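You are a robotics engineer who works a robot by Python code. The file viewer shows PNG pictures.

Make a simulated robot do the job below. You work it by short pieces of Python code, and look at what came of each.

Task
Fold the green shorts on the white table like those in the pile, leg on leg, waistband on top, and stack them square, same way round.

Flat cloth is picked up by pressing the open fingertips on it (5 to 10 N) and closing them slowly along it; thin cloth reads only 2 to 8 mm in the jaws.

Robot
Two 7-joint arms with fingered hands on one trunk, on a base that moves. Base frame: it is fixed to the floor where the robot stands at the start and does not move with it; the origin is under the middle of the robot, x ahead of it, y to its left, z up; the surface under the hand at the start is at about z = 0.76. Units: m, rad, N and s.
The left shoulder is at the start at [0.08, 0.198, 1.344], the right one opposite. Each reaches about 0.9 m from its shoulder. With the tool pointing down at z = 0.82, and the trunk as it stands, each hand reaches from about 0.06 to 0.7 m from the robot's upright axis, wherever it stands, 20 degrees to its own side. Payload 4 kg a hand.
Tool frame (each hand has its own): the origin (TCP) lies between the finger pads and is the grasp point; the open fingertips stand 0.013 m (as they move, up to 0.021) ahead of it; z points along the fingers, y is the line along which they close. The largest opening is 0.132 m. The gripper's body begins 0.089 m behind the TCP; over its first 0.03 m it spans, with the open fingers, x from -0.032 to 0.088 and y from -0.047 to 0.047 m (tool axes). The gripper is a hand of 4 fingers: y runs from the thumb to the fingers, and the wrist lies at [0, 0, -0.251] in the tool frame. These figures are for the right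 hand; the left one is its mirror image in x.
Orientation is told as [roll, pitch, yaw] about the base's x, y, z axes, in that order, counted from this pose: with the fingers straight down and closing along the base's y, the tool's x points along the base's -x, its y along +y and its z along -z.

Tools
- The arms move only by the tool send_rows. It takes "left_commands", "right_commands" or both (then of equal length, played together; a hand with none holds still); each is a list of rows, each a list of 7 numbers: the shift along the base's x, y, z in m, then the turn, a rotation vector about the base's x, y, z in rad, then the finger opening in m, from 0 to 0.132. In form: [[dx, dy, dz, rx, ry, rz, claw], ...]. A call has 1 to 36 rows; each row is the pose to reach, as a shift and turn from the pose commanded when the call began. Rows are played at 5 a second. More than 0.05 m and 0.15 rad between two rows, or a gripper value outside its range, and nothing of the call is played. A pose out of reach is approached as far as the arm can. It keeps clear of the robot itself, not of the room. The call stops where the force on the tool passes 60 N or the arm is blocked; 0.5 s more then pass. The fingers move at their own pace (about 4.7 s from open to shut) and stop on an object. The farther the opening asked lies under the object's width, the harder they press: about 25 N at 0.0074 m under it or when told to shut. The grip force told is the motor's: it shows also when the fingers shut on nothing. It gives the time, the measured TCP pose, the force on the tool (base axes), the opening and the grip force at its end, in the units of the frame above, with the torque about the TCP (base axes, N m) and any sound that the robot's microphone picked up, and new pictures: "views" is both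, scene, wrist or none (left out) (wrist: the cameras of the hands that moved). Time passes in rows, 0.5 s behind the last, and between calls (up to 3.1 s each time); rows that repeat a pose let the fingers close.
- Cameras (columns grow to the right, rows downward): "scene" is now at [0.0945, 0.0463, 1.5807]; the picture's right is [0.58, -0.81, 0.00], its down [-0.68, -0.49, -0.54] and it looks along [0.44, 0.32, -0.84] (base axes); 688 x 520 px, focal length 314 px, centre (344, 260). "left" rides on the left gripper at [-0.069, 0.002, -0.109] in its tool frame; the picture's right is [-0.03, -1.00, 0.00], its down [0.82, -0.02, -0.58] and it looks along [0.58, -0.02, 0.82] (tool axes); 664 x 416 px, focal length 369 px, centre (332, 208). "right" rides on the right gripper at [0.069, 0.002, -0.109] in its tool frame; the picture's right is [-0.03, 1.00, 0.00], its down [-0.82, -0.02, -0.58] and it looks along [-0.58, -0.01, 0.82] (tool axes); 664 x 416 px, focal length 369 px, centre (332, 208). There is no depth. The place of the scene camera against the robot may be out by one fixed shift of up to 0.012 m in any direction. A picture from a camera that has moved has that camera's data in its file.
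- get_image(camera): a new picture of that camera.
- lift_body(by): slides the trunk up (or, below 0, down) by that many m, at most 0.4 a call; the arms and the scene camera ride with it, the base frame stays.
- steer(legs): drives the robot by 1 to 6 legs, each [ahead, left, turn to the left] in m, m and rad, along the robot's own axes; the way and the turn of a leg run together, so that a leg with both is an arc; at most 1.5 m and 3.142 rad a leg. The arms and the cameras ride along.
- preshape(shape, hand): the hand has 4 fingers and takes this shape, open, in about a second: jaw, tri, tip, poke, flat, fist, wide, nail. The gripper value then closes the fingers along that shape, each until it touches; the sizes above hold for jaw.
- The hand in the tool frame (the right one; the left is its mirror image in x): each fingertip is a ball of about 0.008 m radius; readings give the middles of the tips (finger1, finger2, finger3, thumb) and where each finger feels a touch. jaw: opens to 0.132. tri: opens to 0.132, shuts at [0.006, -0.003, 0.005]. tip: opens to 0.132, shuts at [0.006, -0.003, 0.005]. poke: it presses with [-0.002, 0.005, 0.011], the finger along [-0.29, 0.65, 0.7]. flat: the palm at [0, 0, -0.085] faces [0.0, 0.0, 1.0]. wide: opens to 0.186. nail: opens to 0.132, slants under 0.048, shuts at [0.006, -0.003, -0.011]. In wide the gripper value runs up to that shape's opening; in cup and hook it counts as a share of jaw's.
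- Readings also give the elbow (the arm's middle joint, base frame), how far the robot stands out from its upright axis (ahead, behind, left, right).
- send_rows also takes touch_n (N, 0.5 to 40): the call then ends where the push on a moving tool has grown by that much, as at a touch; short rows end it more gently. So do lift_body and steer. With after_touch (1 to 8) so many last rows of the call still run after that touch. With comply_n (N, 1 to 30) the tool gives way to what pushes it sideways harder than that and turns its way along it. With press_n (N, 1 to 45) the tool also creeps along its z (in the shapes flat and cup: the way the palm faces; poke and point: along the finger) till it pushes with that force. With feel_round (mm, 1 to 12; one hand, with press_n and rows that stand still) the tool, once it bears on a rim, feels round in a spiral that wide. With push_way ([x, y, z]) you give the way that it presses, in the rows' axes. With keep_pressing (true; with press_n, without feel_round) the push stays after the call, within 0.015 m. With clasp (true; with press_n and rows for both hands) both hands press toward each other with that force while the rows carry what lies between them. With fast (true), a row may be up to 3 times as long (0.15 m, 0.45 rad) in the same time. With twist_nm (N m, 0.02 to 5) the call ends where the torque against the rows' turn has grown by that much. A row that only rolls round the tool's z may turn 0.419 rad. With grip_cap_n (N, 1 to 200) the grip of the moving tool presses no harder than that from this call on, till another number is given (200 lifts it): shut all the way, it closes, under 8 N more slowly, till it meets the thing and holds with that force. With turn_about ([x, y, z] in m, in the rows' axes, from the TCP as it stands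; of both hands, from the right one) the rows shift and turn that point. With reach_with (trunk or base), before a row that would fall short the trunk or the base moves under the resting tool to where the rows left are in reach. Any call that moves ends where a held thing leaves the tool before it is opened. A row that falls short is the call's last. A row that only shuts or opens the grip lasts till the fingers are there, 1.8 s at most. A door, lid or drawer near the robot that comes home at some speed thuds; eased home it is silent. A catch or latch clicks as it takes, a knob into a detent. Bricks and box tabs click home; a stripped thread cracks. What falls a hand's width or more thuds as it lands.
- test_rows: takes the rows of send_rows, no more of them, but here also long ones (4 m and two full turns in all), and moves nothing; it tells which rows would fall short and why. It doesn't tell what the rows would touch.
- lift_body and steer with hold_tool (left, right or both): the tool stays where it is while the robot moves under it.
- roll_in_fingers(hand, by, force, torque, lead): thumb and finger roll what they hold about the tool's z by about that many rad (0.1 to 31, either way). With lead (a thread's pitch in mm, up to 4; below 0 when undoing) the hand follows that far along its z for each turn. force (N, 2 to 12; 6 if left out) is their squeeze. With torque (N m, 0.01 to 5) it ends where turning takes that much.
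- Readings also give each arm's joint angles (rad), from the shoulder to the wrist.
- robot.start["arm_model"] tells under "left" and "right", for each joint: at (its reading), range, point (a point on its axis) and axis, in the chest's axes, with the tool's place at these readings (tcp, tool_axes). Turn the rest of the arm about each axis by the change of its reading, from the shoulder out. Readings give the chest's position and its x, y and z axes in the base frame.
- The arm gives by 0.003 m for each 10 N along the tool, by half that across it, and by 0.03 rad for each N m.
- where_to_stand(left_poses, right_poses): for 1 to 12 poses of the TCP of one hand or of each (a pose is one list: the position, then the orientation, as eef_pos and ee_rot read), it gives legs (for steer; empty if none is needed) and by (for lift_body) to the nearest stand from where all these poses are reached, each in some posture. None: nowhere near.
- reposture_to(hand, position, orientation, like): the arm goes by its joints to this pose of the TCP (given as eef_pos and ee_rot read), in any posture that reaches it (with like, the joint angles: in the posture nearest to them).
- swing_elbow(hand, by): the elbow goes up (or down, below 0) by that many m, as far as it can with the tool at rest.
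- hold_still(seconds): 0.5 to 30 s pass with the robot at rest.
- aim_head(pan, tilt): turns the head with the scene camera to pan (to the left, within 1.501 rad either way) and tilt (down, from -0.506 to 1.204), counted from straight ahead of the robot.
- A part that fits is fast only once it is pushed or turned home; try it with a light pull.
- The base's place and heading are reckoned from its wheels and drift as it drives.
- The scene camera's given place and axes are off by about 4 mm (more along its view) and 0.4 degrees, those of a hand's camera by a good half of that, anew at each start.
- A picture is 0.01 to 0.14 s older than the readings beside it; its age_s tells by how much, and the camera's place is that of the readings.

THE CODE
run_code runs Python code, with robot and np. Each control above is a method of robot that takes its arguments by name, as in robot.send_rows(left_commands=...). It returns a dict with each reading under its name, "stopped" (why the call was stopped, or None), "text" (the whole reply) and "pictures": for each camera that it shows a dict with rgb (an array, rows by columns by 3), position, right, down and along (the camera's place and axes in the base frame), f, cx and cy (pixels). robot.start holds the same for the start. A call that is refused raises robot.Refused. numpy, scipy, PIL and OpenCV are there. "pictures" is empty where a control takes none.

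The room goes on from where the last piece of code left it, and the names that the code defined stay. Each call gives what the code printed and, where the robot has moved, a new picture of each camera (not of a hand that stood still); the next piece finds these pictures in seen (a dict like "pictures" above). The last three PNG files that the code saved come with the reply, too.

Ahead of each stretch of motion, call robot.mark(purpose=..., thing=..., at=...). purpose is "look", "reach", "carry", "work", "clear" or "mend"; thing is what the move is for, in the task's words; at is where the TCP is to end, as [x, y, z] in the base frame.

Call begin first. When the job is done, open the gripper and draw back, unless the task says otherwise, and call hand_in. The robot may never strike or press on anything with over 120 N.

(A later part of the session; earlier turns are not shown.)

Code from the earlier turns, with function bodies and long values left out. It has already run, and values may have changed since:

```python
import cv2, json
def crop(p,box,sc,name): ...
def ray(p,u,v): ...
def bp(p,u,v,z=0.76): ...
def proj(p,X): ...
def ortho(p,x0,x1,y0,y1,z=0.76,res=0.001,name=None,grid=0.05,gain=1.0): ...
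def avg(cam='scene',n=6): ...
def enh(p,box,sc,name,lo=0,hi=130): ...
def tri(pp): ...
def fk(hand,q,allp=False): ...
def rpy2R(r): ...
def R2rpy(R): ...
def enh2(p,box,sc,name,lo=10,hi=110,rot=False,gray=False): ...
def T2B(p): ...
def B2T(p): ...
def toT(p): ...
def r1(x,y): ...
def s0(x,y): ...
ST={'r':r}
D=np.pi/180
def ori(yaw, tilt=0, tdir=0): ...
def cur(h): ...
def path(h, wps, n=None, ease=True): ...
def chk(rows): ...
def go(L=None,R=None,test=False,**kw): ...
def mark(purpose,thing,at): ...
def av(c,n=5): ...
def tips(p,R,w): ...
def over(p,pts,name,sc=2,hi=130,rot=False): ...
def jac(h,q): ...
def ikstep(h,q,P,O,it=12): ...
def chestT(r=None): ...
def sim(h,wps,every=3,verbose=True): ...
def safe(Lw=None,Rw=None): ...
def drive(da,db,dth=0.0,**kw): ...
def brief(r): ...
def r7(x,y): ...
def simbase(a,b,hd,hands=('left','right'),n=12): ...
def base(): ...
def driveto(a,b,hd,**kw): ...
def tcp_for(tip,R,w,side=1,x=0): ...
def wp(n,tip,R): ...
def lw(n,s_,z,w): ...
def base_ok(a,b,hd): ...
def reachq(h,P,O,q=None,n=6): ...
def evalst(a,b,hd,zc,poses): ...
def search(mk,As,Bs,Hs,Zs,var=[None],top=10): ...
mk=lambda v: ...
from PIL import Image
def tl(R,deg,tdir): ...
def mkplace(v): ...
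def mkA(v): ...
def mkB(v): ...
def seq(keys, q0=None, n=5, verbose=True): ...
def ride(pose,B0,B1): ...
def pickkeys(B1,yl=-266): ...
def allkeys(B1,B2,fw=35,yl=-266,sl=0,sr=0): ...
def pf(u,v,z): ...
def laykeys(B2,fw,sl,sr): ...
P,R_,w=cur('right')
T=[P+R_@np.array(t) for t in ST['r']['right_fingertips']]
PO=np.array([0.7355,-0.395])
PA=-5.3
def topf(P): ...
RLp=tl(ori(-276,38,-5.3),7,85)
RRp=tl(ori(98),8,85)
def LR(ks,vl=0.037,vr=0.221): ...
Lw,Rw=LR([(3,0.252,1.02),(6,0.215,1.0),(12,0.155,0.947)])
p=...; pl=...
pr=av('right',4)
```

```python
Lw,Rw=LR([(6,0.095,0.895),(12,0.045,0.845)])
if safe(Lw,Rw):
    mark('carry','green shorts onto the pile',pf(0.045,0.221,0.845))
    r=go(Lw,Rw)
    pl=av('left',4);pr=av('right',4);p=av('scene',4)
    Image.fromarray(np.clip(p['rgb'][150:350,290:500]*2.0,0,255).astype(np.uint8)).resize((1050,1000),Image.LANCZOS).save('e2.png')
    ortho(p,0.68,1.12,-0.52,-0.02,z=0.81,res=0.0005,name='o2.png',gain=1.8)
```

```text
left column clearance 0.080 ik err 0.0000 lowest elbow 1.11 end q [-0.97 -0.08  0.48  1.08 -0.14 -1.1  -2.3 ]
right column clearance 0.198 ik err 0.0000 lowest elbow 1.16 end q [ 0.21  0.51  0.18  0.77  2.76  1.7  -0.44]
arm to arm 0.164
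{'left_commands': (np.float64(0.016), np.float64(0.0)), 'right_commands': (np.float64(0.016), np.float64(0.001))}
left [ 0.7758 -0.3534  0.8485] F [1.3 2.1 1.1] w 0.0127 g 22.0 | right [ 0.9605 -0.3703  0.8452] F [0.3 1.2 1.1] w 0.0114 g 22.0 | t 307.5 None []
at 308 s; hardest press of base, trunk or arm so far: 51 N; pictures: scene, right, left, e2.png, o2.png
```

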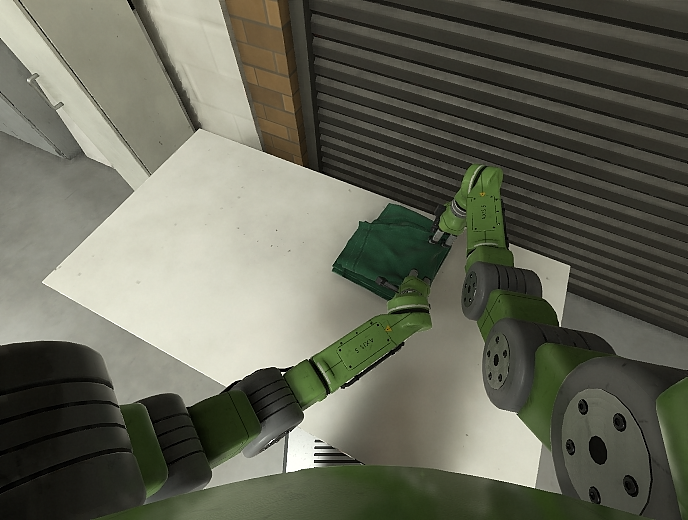

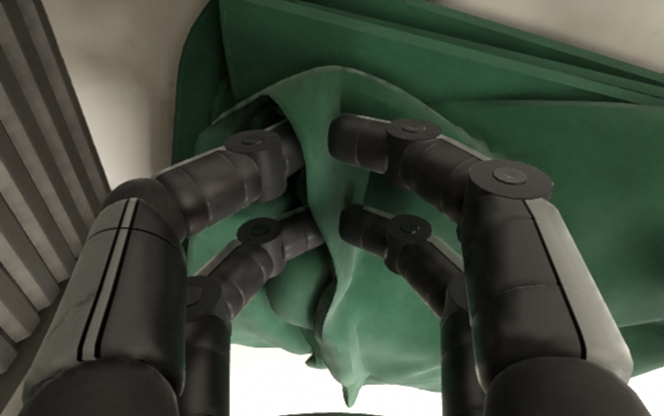

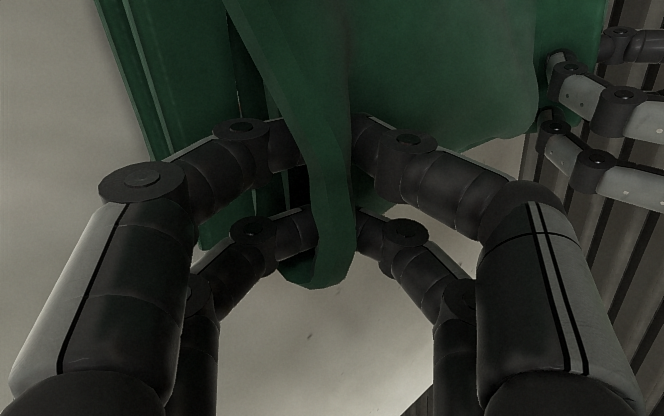

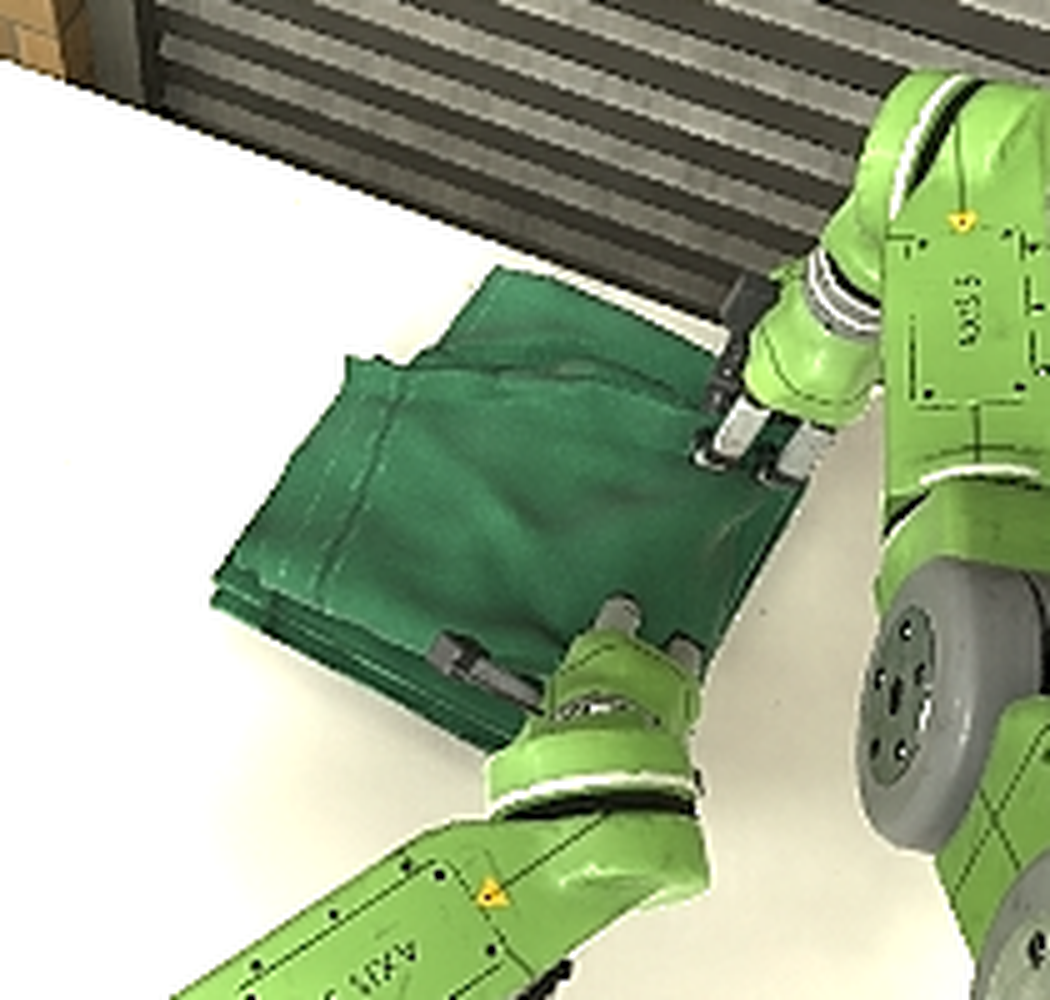

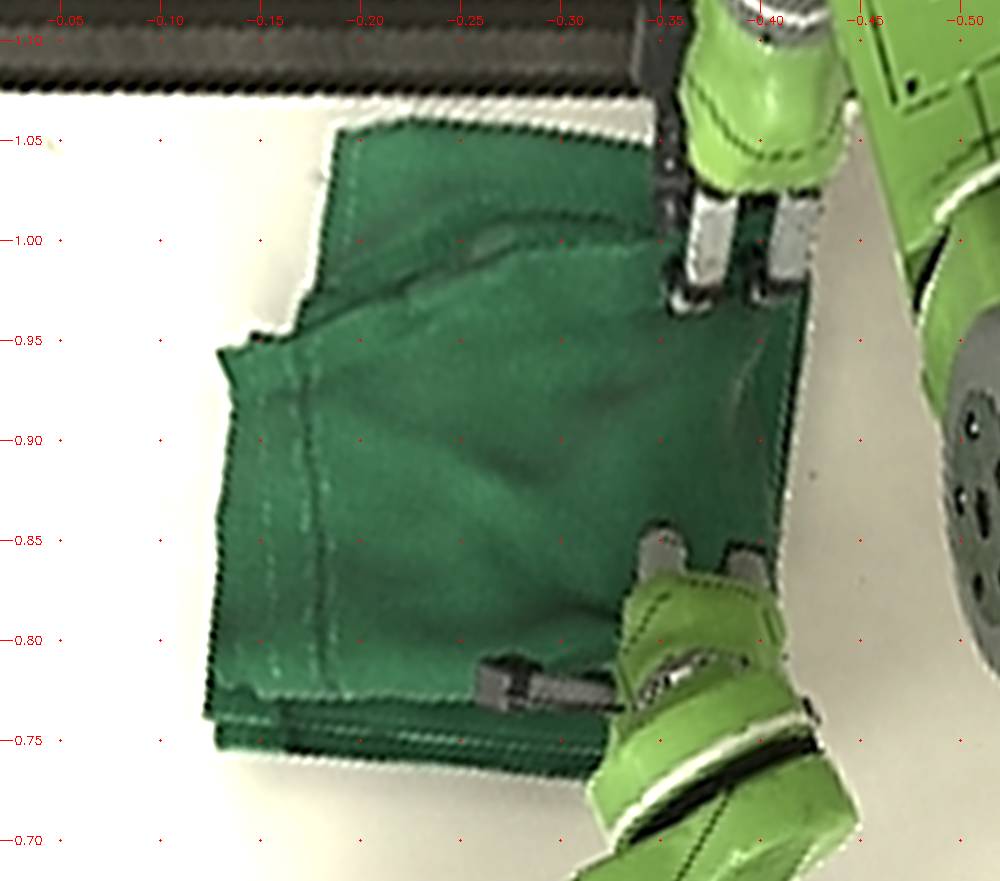

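```python
pl=av('left',8);pr=av('right',8);p=av('scene',8)
def orthop(p,z,name,gain=2.0,res=0.0004,u0=-0.06,u1=0.33,v0=-0.05,v1=0.37,outline=True,gam=1.0):
    vs=np.arange(v1,v0,-res);us=np.arange(u1,u0,-res);U,V=np.meshgrid(us,vs);c,s_=np.cos(PA*D),np.sin(PA*D)
    P=np.stack([PO[0]+V*c-U*s_,PO[1]+V*s_+U*c,np.full_like(U,z)],-1)-np.array(p['position'])
    w=P@np.array(p['along']);x=p['cx']+p['f']*(P@np.array(p['right']))/w;y=p['cy']+p['f']*(P@np.array(p['down']))/w;x[w<=0]=-10
    im=cv2.remap(p['rgb'].astype(np.float32),x.astype(np.float32),y.astype(np.float32),cv2.INTER_CUBIC)
    o=np.ascontiguousarray((np.clip(im*gain/255,0,1)**gam*255).astype(np.uint8))
    px=lambda u,v:(int(round((u1-u)/res)),int(round((v1-v)/res)))
    for u in np.arange(np.ceil(u0/.05)*.05,u1,.05):
        cv2.putText(o,'%.2f'%u,(px(u,0)[0]-15,14),0,0.45,(255,0,0),1)
        for v in np.arange(np.ceil(v0/.05)*.05,v1,.05): cv2.circle(o,px(u,v),1,(255,0,0),-1)
    for v in np.arange(np.ceil(v0/.05)*.05,v1,.05): cv2.putText(o,'%.2f'%v,(2,px(0,v)[1]+4),0,0.45,(255,0,0),1)
    if outline:
        pts=[(0.278,0),(0,0),(-0.004,0.274),(0.05,0.272),(0.12,0.252),(0.19,0.222),(0.235,0.197),(0.275,0.195)]
        cv2.polylines(o,[np.array([px(*q) for q in pts])],True,(255,255,0),1)
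        cv2.polylines(o,[np.array([px(*q) for q in [(0.02,0.278),(0.185,0.308),(0.19,0.222)]])],False,(255,255,0),1)
    Image.fromarray(o).save(name)
orthop(pr,0.80,'o1.png',2.2,u1=0.30,v0=0.05,res=0.00035)
orthop(pl,0.80,'o2.png',3.0,u1=0.2,v1=0.2,res=0.0003)
Image.fromarray(np.clip(pr['rgb'][0:416,120:520].astype(float)*2.4,0,255).astype(np.uint8)).resize((1000,1040),Image.LANCZOS).save('e3.png')
```

```text
at 308 s; hardest press of base, trunk or arm so far: 51 N; pictures: o1.png, o2.png, e3.png
```

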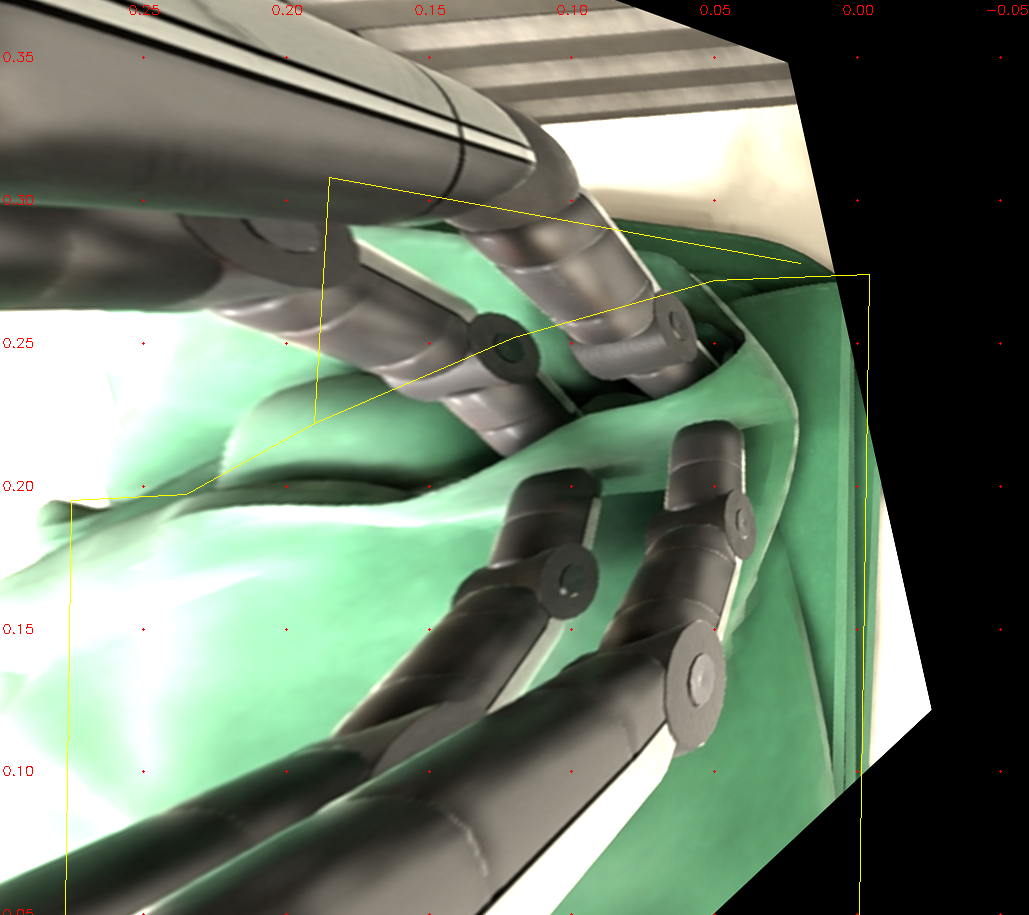

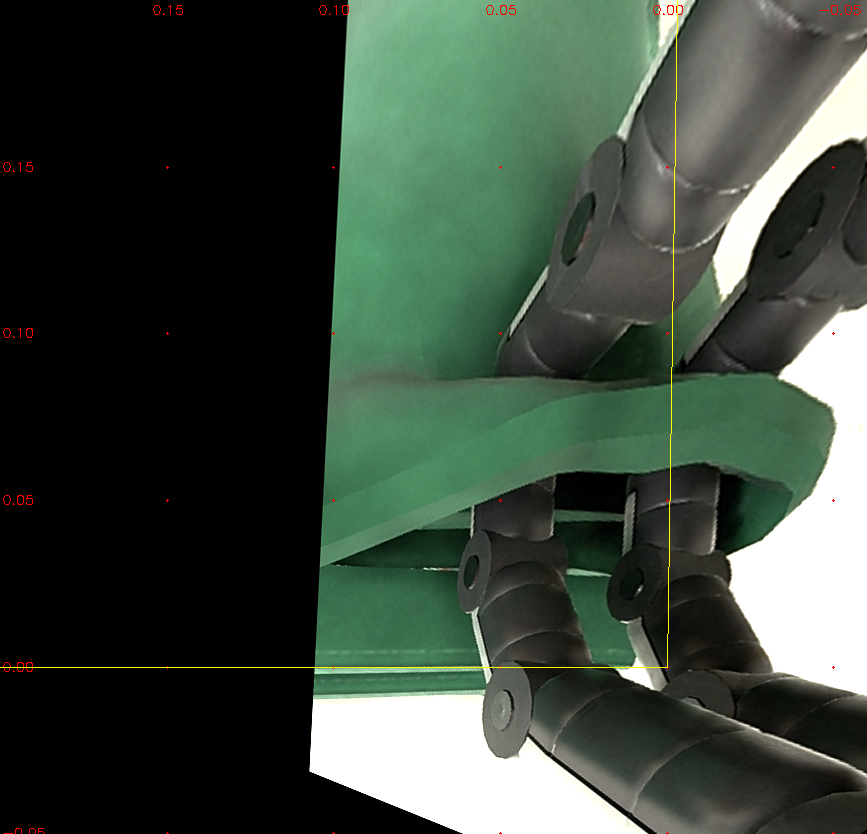

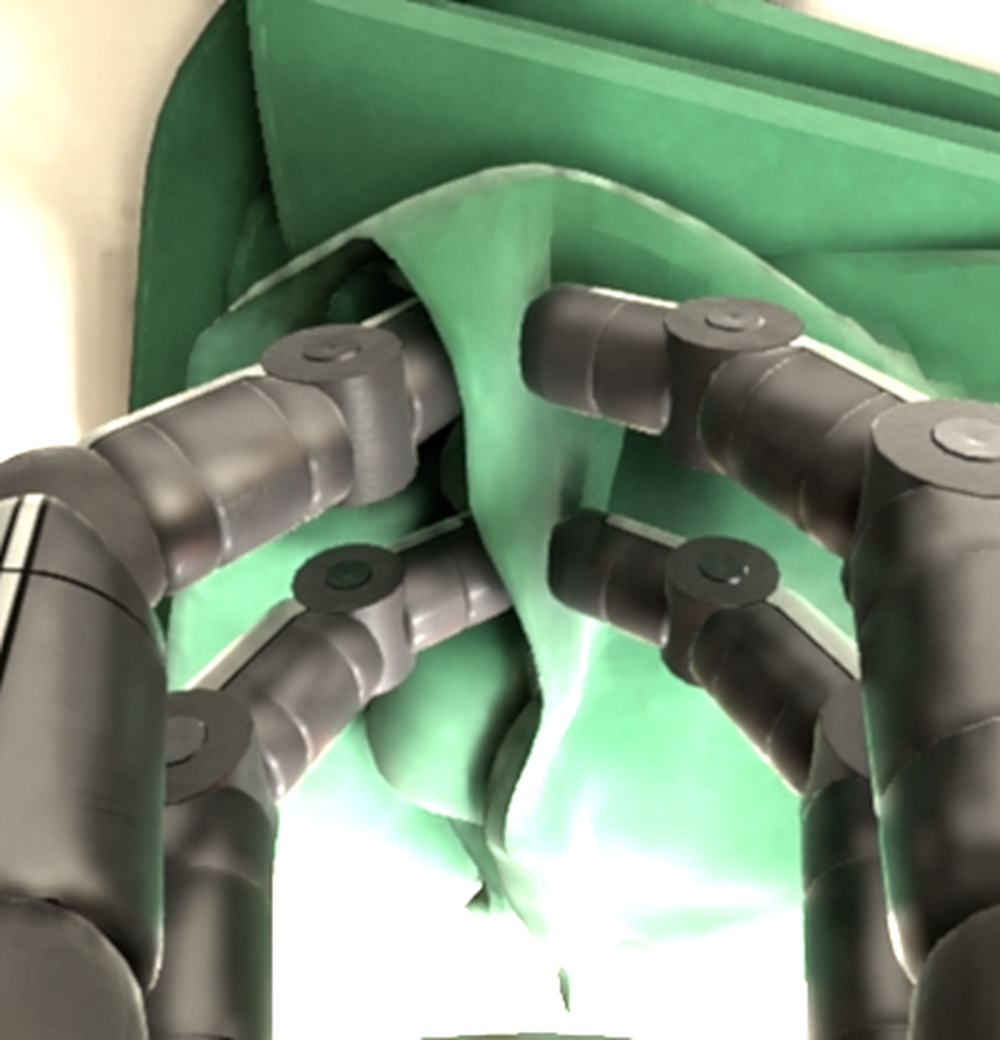

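```python
Lw=[(5,pf(0.038,0.034,0.832),RLp,None)];Rw=[(5,pf(0.026,0.218,0.829),RRp,None)]
if safe(Lw,Rw):
    mark('carry','green shorts onto the pile',pf(0.026,0.218,0.829))
    r=go(Lw,Rw)
    Rw=[(5,pf(0.029,0.230,0.829),RRp,0.032),(10,pf(0.037,0.278,0.828),tl(ori(98),8,85),0.032),(14,pf(0.04,0.283,0.875),tl(ori(98,4,0),8,85),0.032)]
    print(safe([(1,None,None,None)],Rw));t=go(None,Rw,test=True)
    p=av('scene',4);orthop(p,0.81,'o1.png',2.0)
```

```text
left column clearance 0.111 ik err 0.0000 lowest elbow 1.11 end q [-0.99 -0.05  0.45  1.03 -0.19 -1.05 -2.27]
right column clearance 0.195 ik err 0.0000 lowest elbow 1.16 end q [ 0.24  0.49  0.17  0.77  2.78  1.66 -0.46]
arm to arm 0.168
{'left_commands': (np.float64(0.005), np.float64(0.001)), 'right_commands': (np.float64(0.007), np.float64(0.002))}
left [ 0.7733 -0.3603  0.8319] F [1.3 1.9 2.1] w 0.0127 g 22.4 | right [ 0.9549 -0.3884  0.8314] F [0.2 2.7 4.9] w 0.0112 g 21.9 | t 309.9 None []
left column clearance 0.114 ik err 0.0000 lowest elbow 1.11 end q [-0.98 -0.05  0.44  1.02 -0.19 -1.05 -2.27]
right column clearance 0.195 ik err 0.0272 lowest elbow 1.16 end q [ 0.24  0.83 -0.13  0.75  2.79  1.59 -0.43]
arm to arm 0.173
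False
{'right_commands': (np.float64(0.015), np.float64(0.022))}
right hand would fall short: row 8, 9, 10, 11, 12 (row 8: joint 5 at its end (1 is at the shoulder); short by 0.009 m and 0.0 rad; another posture of the arm reaches the last pose; with reach_with the robot looks for a place from which the rows are in reach)
right fingertips at the last pose, as now bent (base frame): [[1.081, -0.173, 0.869], [1.066, -0.14, 0.871], [1.08, -0.135, 0.872], [1.095, -0.167, 0.867]]
at 311 s; hardest press of base, trunk or arm so far: 51 N; pictures: scene, right, left, o1.png
```

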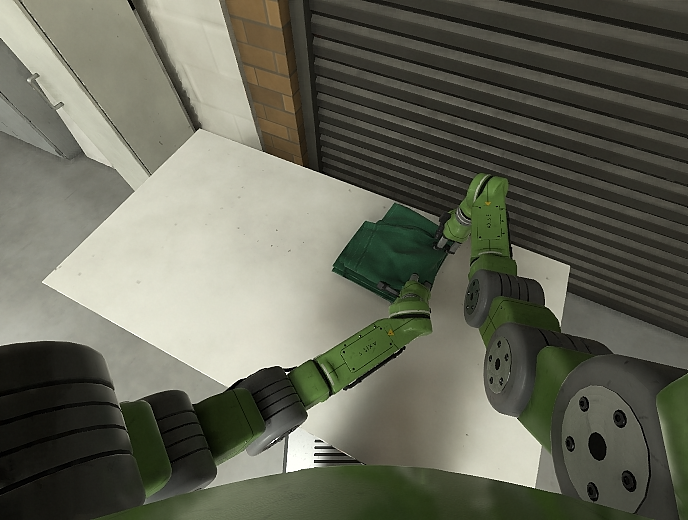

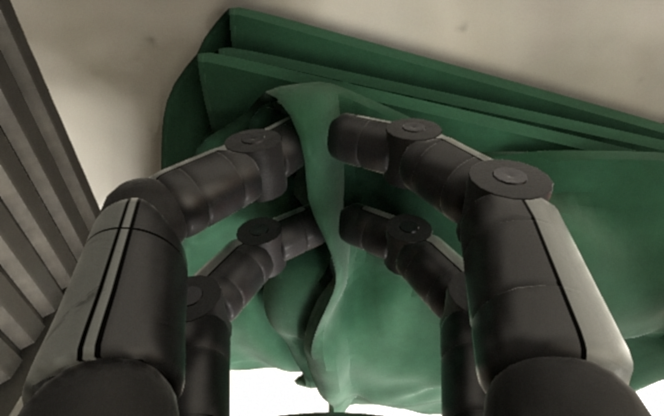

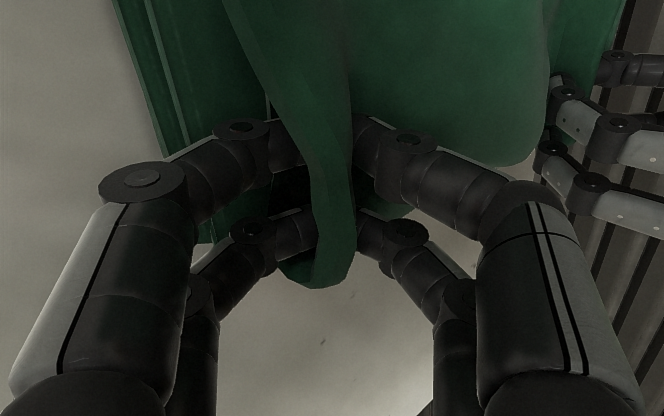

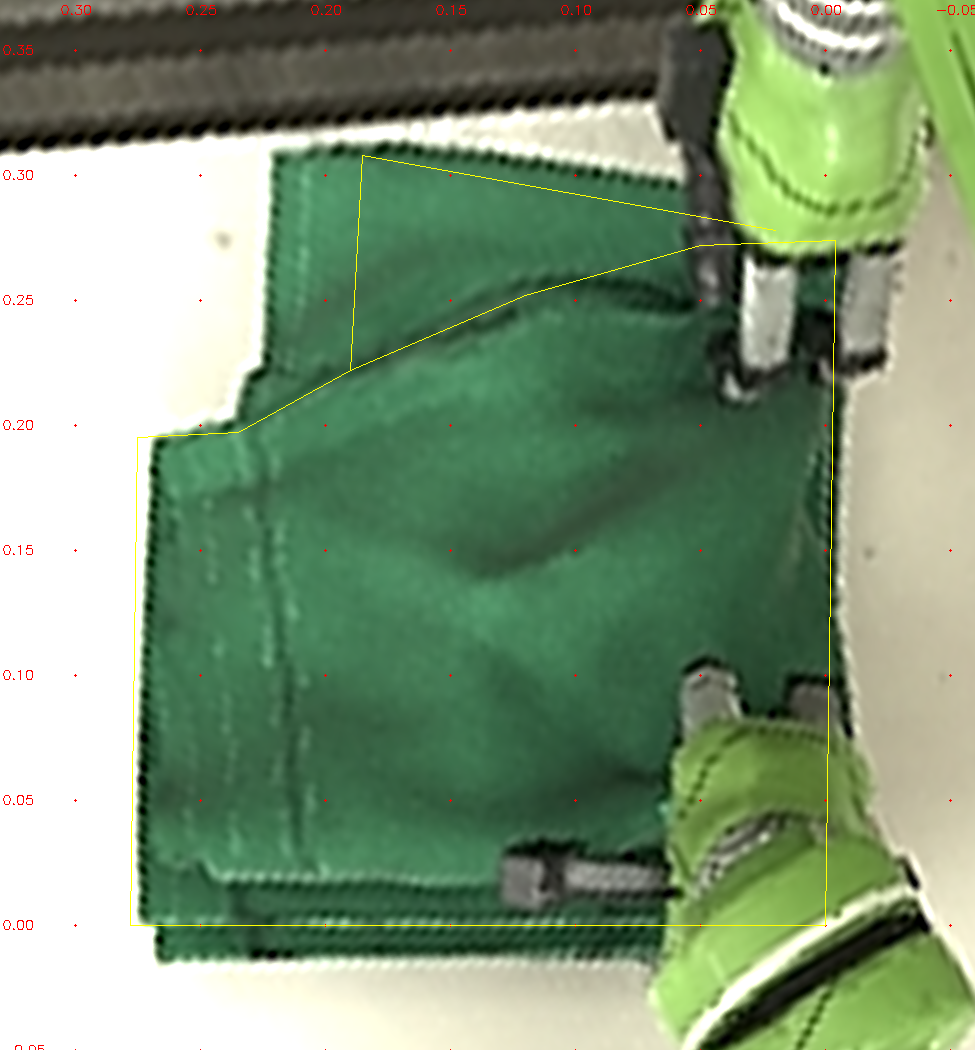

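```python
print(ST['r']['right_joint angles'],topf(cur('right')[0]).round(3))
for fw,sr in[(8,4),(10,2),(12,3)]:
    R1=tl(ori(98,fw*0.4,8),(8+sr)/2,85);R2=tl(ori(98,fw,8),sr,85)
    Rw=[(5,pf(0.029,0.231,0.833),R1,0.032),(10,pf(0.037,0.275,0.833),R2,0.032),(14,pf(0.04,0.28,0.88),tl(ori(98,fw+3,8),sr,85),0.032)]
    print(fw,sr,safe([(1,None,None,None)],Rw));t=go(None,Rw,test=True)
```

```text
[0.241, 0.473, 0.178, 0.792, 2.773, 1.669, -0.459] [0.027 0.218 0.831]
left column clearance 0.114 ik err 0.0000 lowest elbow 1.11 end q [-0.98 -0.05  0.44  1.02 -0.19 -1.05 -2.27]
right column clearance 0.194 ik err 0.0000 lowest elbow 1.16 end q [ 0.21  0.54  0.19  0.81  2.72  1.58 -0.37]
arm to arm 0.171
8 4 True
{'right_commands': (np.float64(0.015), np.float64(0.018))}
every row is in reach
right fingertips at the last pose, as now bent (base frame): [[1.078, -0.173, 0.874], [1.063, -0.14, 0.874], [1.078, -0.135, 0.877], [1.092, -0.168, 0.874]]
left column clearance 0.114 ik err 0.0000 lowest elbow 1.11 end q [-0.98 -0.05  0.44  1.02 -0.19 -1.05 -2.27]
right column clearance 0.194 ik err 0.0000 lowest elbow 1.16 end q [ 0.19  0.51  0.2   0.84  2.69  1.56 -0.35]
arm to arm 0.169
10 2 True
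{'right_commands': (np.float64(0.015), np.float64(0.023))}
every row is in reach
right fingertips at the last pose, as now bent (base frame): [[1.078, -0.173, 0.875], [1.063, -0.14, 0.873], [1.078, -0.135, 0.877], [1.092, -0.168, 0.875]]
left column clearance 0.114 ik err 0.0000 lowest elbow 1.11 end q [-0.98 -0.05  0.44  1.02 -0.19 -1.05 -2.27]
right column clearance 0.192 ik err 0.0000 lowest elbow 1.15 end q [ 0.2   0.46  0.22  0.89  2.71  1.54 -0.34]
arm to arm 0.166
12 3 True
{'right_commands': (np.float64(0.015), np.float64(0.027))}
every row is in reach
right fingertips at the last pose, as now bent (base frame): [[1.078, -0.173, 0.874], [1.063, -0.14, 0.873], [1.078, -0.135, 0.877], [1.092, -0.168, 0.875]]
at 311 s; hardest press of base, trunk or arm so far: 51 N; pictures: scene
```

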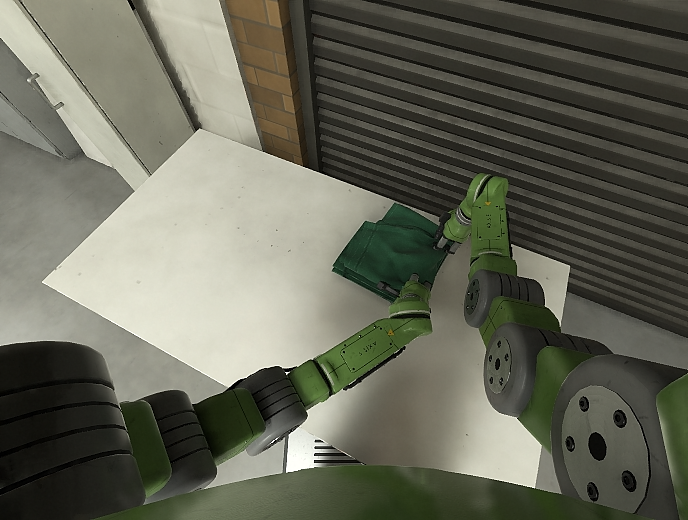

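```python
fw,sr=8,4
R1=tl(ori(98,fw*0.4,8),6,85);R2=tl(ori(98,fw,8),sr,85)
Rw=[(5,pf(0.029,0.231,0.835),R1,0.032),(10,pf(0.037,0.275,0.835),R2,0.032),(14,pf(0.04,0.28,0.885),tl(ori(98,fw+3,8),sr,85),0.032)]
mark('clear','green shorts, far end of the fold',pf(0.04,0.28,0.885))
r=go(None,Rw)
pr=av('right',5);p=av('scene',5);orthop(p,0.81,'o1.png',2.0)
Image.fromarray(np.clip(pr['rgb'].astype(float)*2.0,0,255).astype(np.uint8)).resize((1328,832),Image.LANCZOS).save('e3.png')
```

```text
{'right_commands': (np.float64(0.016), np.float64(0.018))}
left [ 0.7738 -0.3607  0.8318] F [1.1 0.3 3.6] w 0.0127 g 22.1 | right [ 1.0178 -0.3826  0.883 ] F [-0.9  0.6  1.5] w 0.032 g 0.1 | t 314.1 None []
at 315 s; hardest press of base, trunk or arm so far: 51 N; pictures: scene, right, o1.png, e3.png
```

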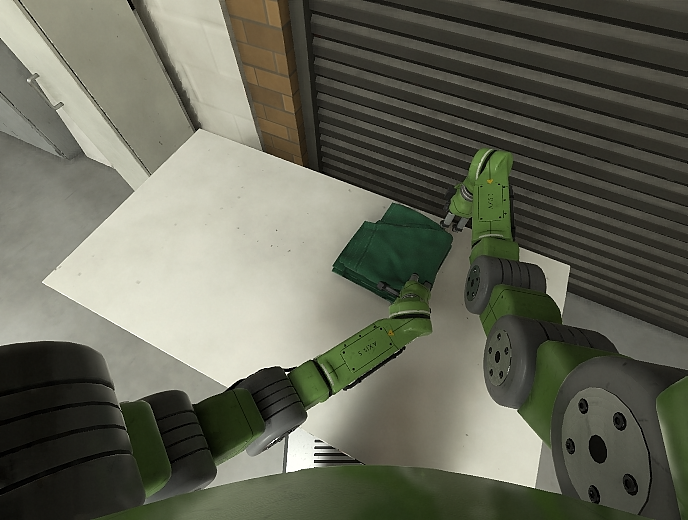

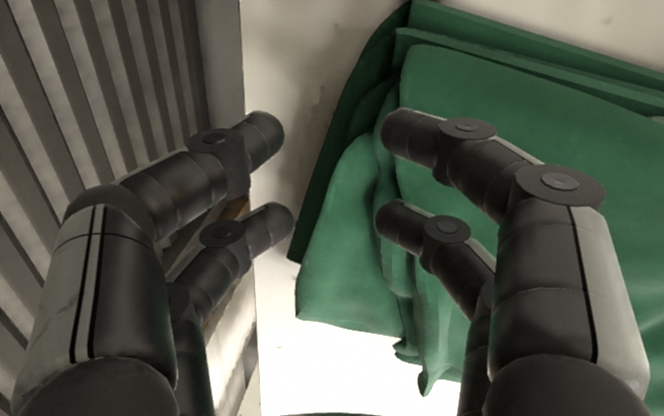

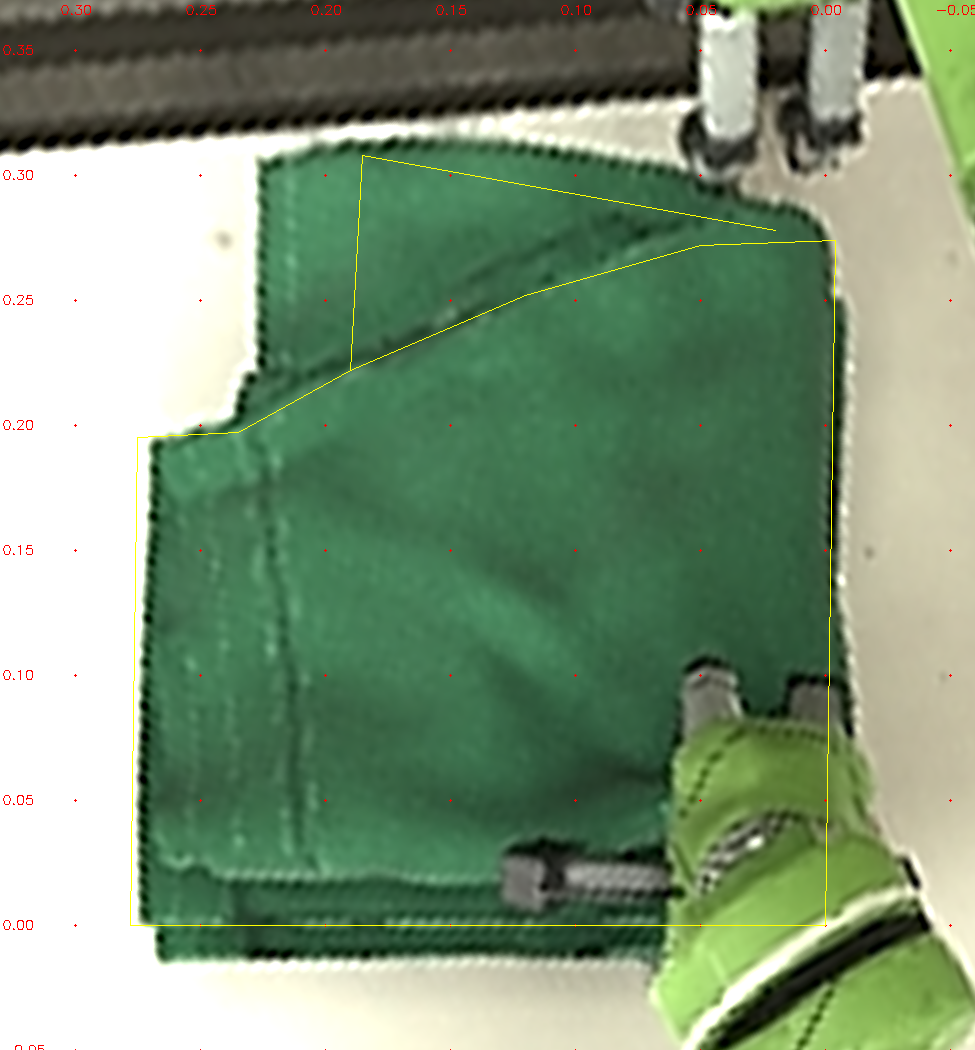

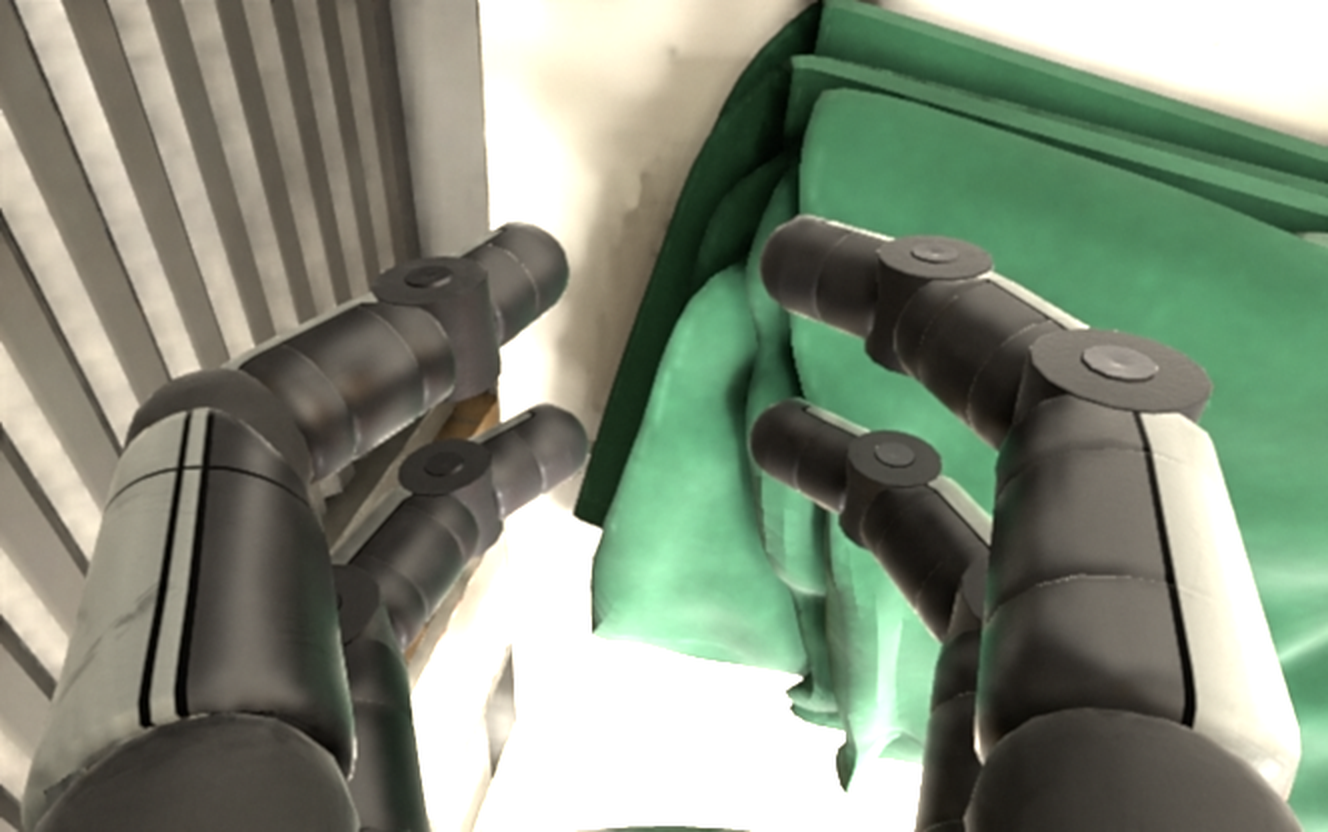

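```python
def LO(fw,sl): return tl(ori(-276,fw,-5.3),sl,85)
Lw=[(5,pf(0.038,0.020,0.831),LO(28,4),0.03),(10,pf(0.038,-0.024,0.829),LO(20,2),0.03),(15,pf(0.06,-0.032,0.885),LO(20,0),0.03)]
ok=safe(Lw,[(1,None,None,None)]);t=go(Lw,None,test=True)
if ok and 'every row' in t['text']:
    mark('clear','green shorts, near end of the fold',pf(0.06,-0.032,0.885))
    r=go(Lw,None)
    pl=av('left',5);pr=av('right',5);p=av('scene',6);orthop(p,0.815,'o1.png',2.0)
    Image.fromarray(np.clip(pl['rgb'].astype(float)*2.4,0,255).astype(np.uint8)).resize((1328,832),Image.LANCZOS).save('e3.png')
```

```text
left column clearance 0.090 ik err 0.0000 lowest elbow 1.11 end q [-0.87 -0.27  0.74  1.21  0.37 -1.62 -2.33]
right column clearance 0.202 ik err 0.0000 lowest elbow 1.17 end q [ 0.21  0.53  0.2   0.81  2.72  1.6  -0.38]
arm to arm 0.163
{'left_commands': (np.float64(0.016), np.float64(0.044))}
every row is in reach
left fingertips at the last pose, as now bent (base frame): [[0.756, -0.155, 0.881], [0.76, -0.191, 0.881], [0.775, -0.189, 0.885], [0.772, -0.152, 0.886]]
{'left_commands': (np.float64(0.016), np.float64(0.044))}
left [ 0.7091 -0.3325  0.8846] F [-0.5  1.   0.9] w 0.0294 g 0.0 | right [ 1.0178 -0.3826  0.8827] F [-0.9  0.4  1.5] w 0.032 g 0.1 | t 318.0 None []
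at 318 s; hardest press of base, trunk or arm so far: 51 N; pictures: scene, left, o1.png, e3.png
```

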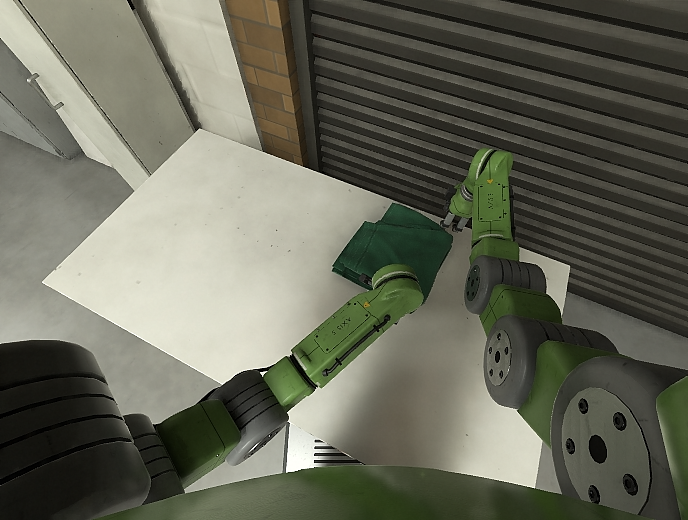

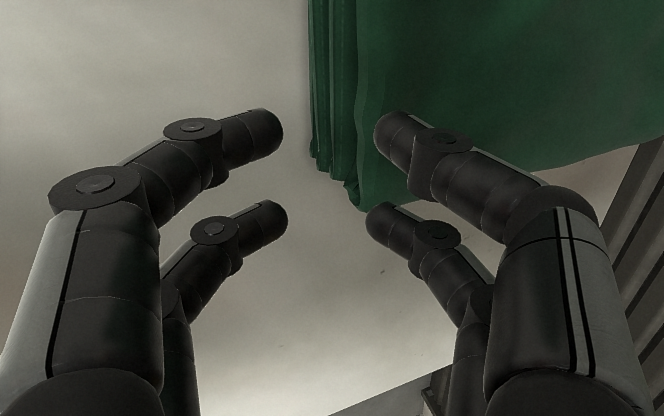

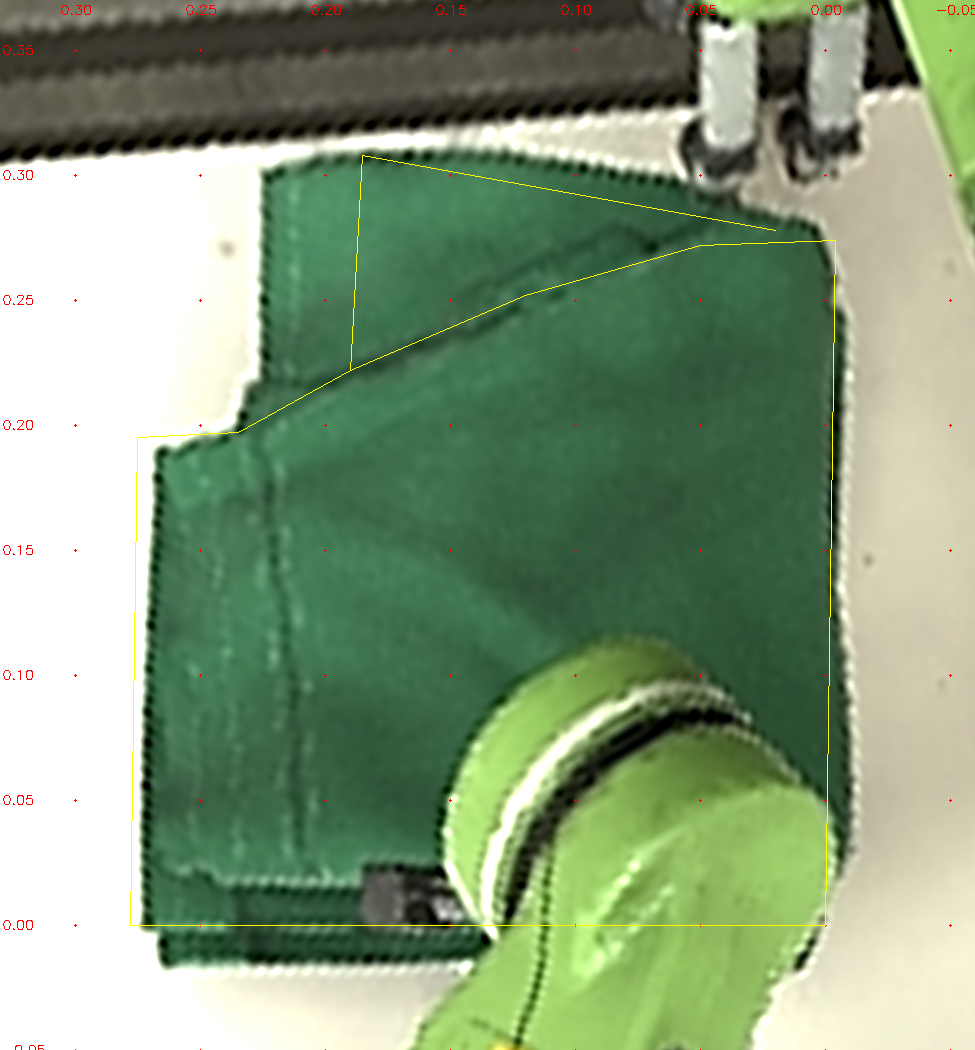

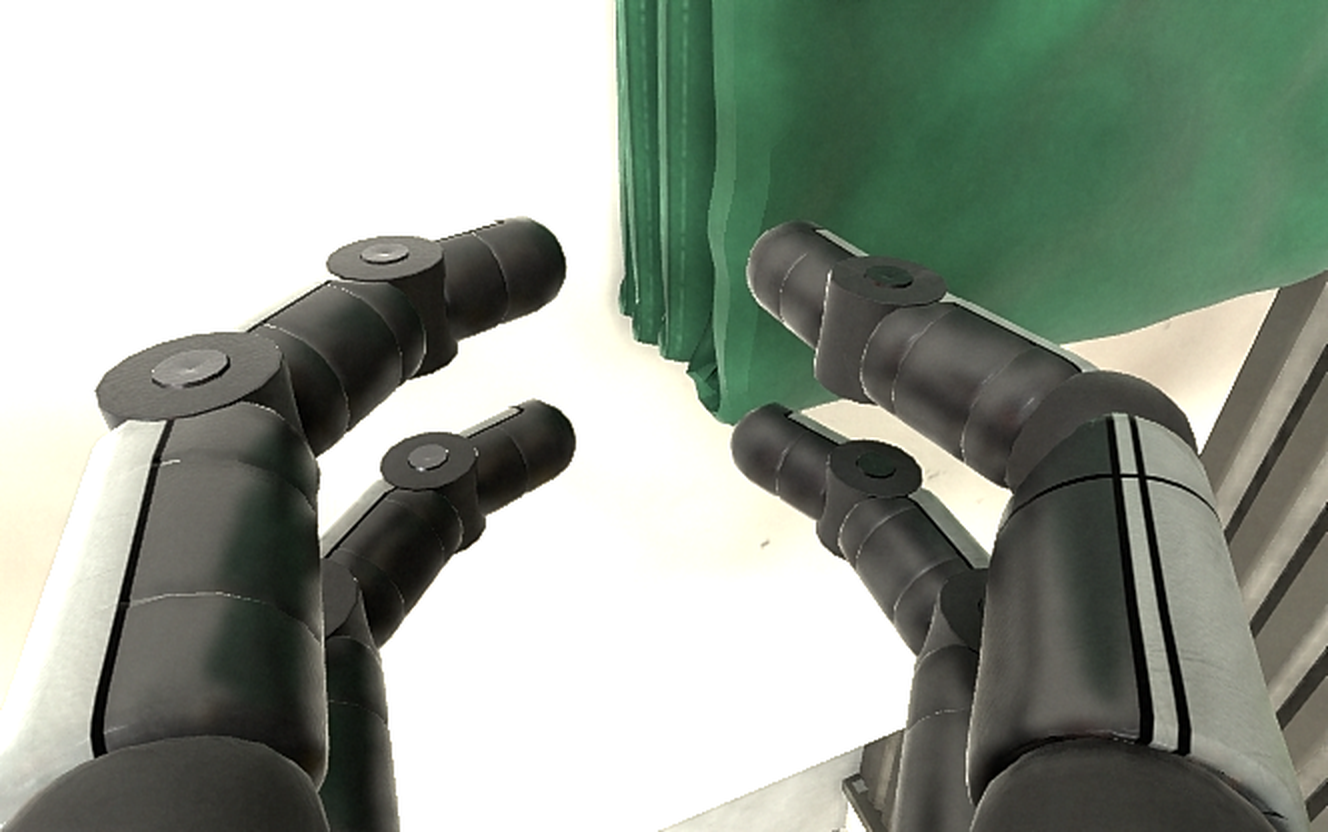

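```python
Lw=[(12,pf(0.34,0.03,0.95),tl(ori(-272,15,-5),0,85),0.04)]
Rw=[(12,pf(-0.13,0.17,0.95),tl(ori(92,8,0),0,85),0.04)]
ok=safe(Lw,Rw);t=go(Lw,Rw,test=True)
if ok and 'every row' in t['text']:
    mark('clear','green shorts',pf(0.34,0.03,0.95))
    r=go(Lw,Rw)
    pl=av('left',6);pr=av('right',6);p=av('scene',8);orthop(p,0.815,'o1.png',2.0)
    Image.fromarray(np.clip(pl['rgb'].astype(float)*2.2,0,255).astype(np.uint8)).resize((1328,832),Image.LANCZOS).save('e1.png')
    Image.fromarray(np.clip(pr['rgb'].astype(float)*2.0,0,255).astype(np.uint8)).resize((1328,832),Image.LANCZOS).save('e3.png')
```

```text
left column clearance 0.083 ik err 0.0000 lowest elbow 1.12 end q [-0.19  0.05  0.76  0.98  0.69 -1.87 -2.83]
right column clearance 0.103 ik err 0.0000 lowest elbow 1.13 end q [ 0.48 -0.1   0.67  1.36  2.35  2.23 -0.86]
arm to arm 0.175
{'left_commands': (np.float64(0.033), np.float64(0.013)), 'right_commands': (np.float64(0.024), np.float64(0.016))}
every row is in reach
left fingertips at the last pose, as now bent (base frame): [[0.767, 0.127, 0.939], [0.773, 0.092, 0.94], [0.817, 0.1, 0.952], [0.81, 0.136, 0.951]]
right fingertips at the last pose, as now bent (base frame): [[0.97, -0.359, 0.941], [0.961, -0.324, 0.941], [1.007, -0.312, 0.948], [1.016, -0.348, 0.948]]
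{'left_commands': (np.float64(0.033), np.float64(0.013)), 'right_commands': (np.float64(0.024), np.float64(0.016))}
left [ 0.7968 -0.0587  0.9496] F [0.5 0.9 1.2] w 0.0387 g 0.1 | right [ 0.8927 -0.5396  0.9502] F [-0.1  0.2 -1.3] w 0.039 g 0.0 | t 321.0 None []
at 321 s; hardest press of base, trunk or arm so far: 51 N; pictures: scene, right, left, o1.png, e1.png, e3.png
```

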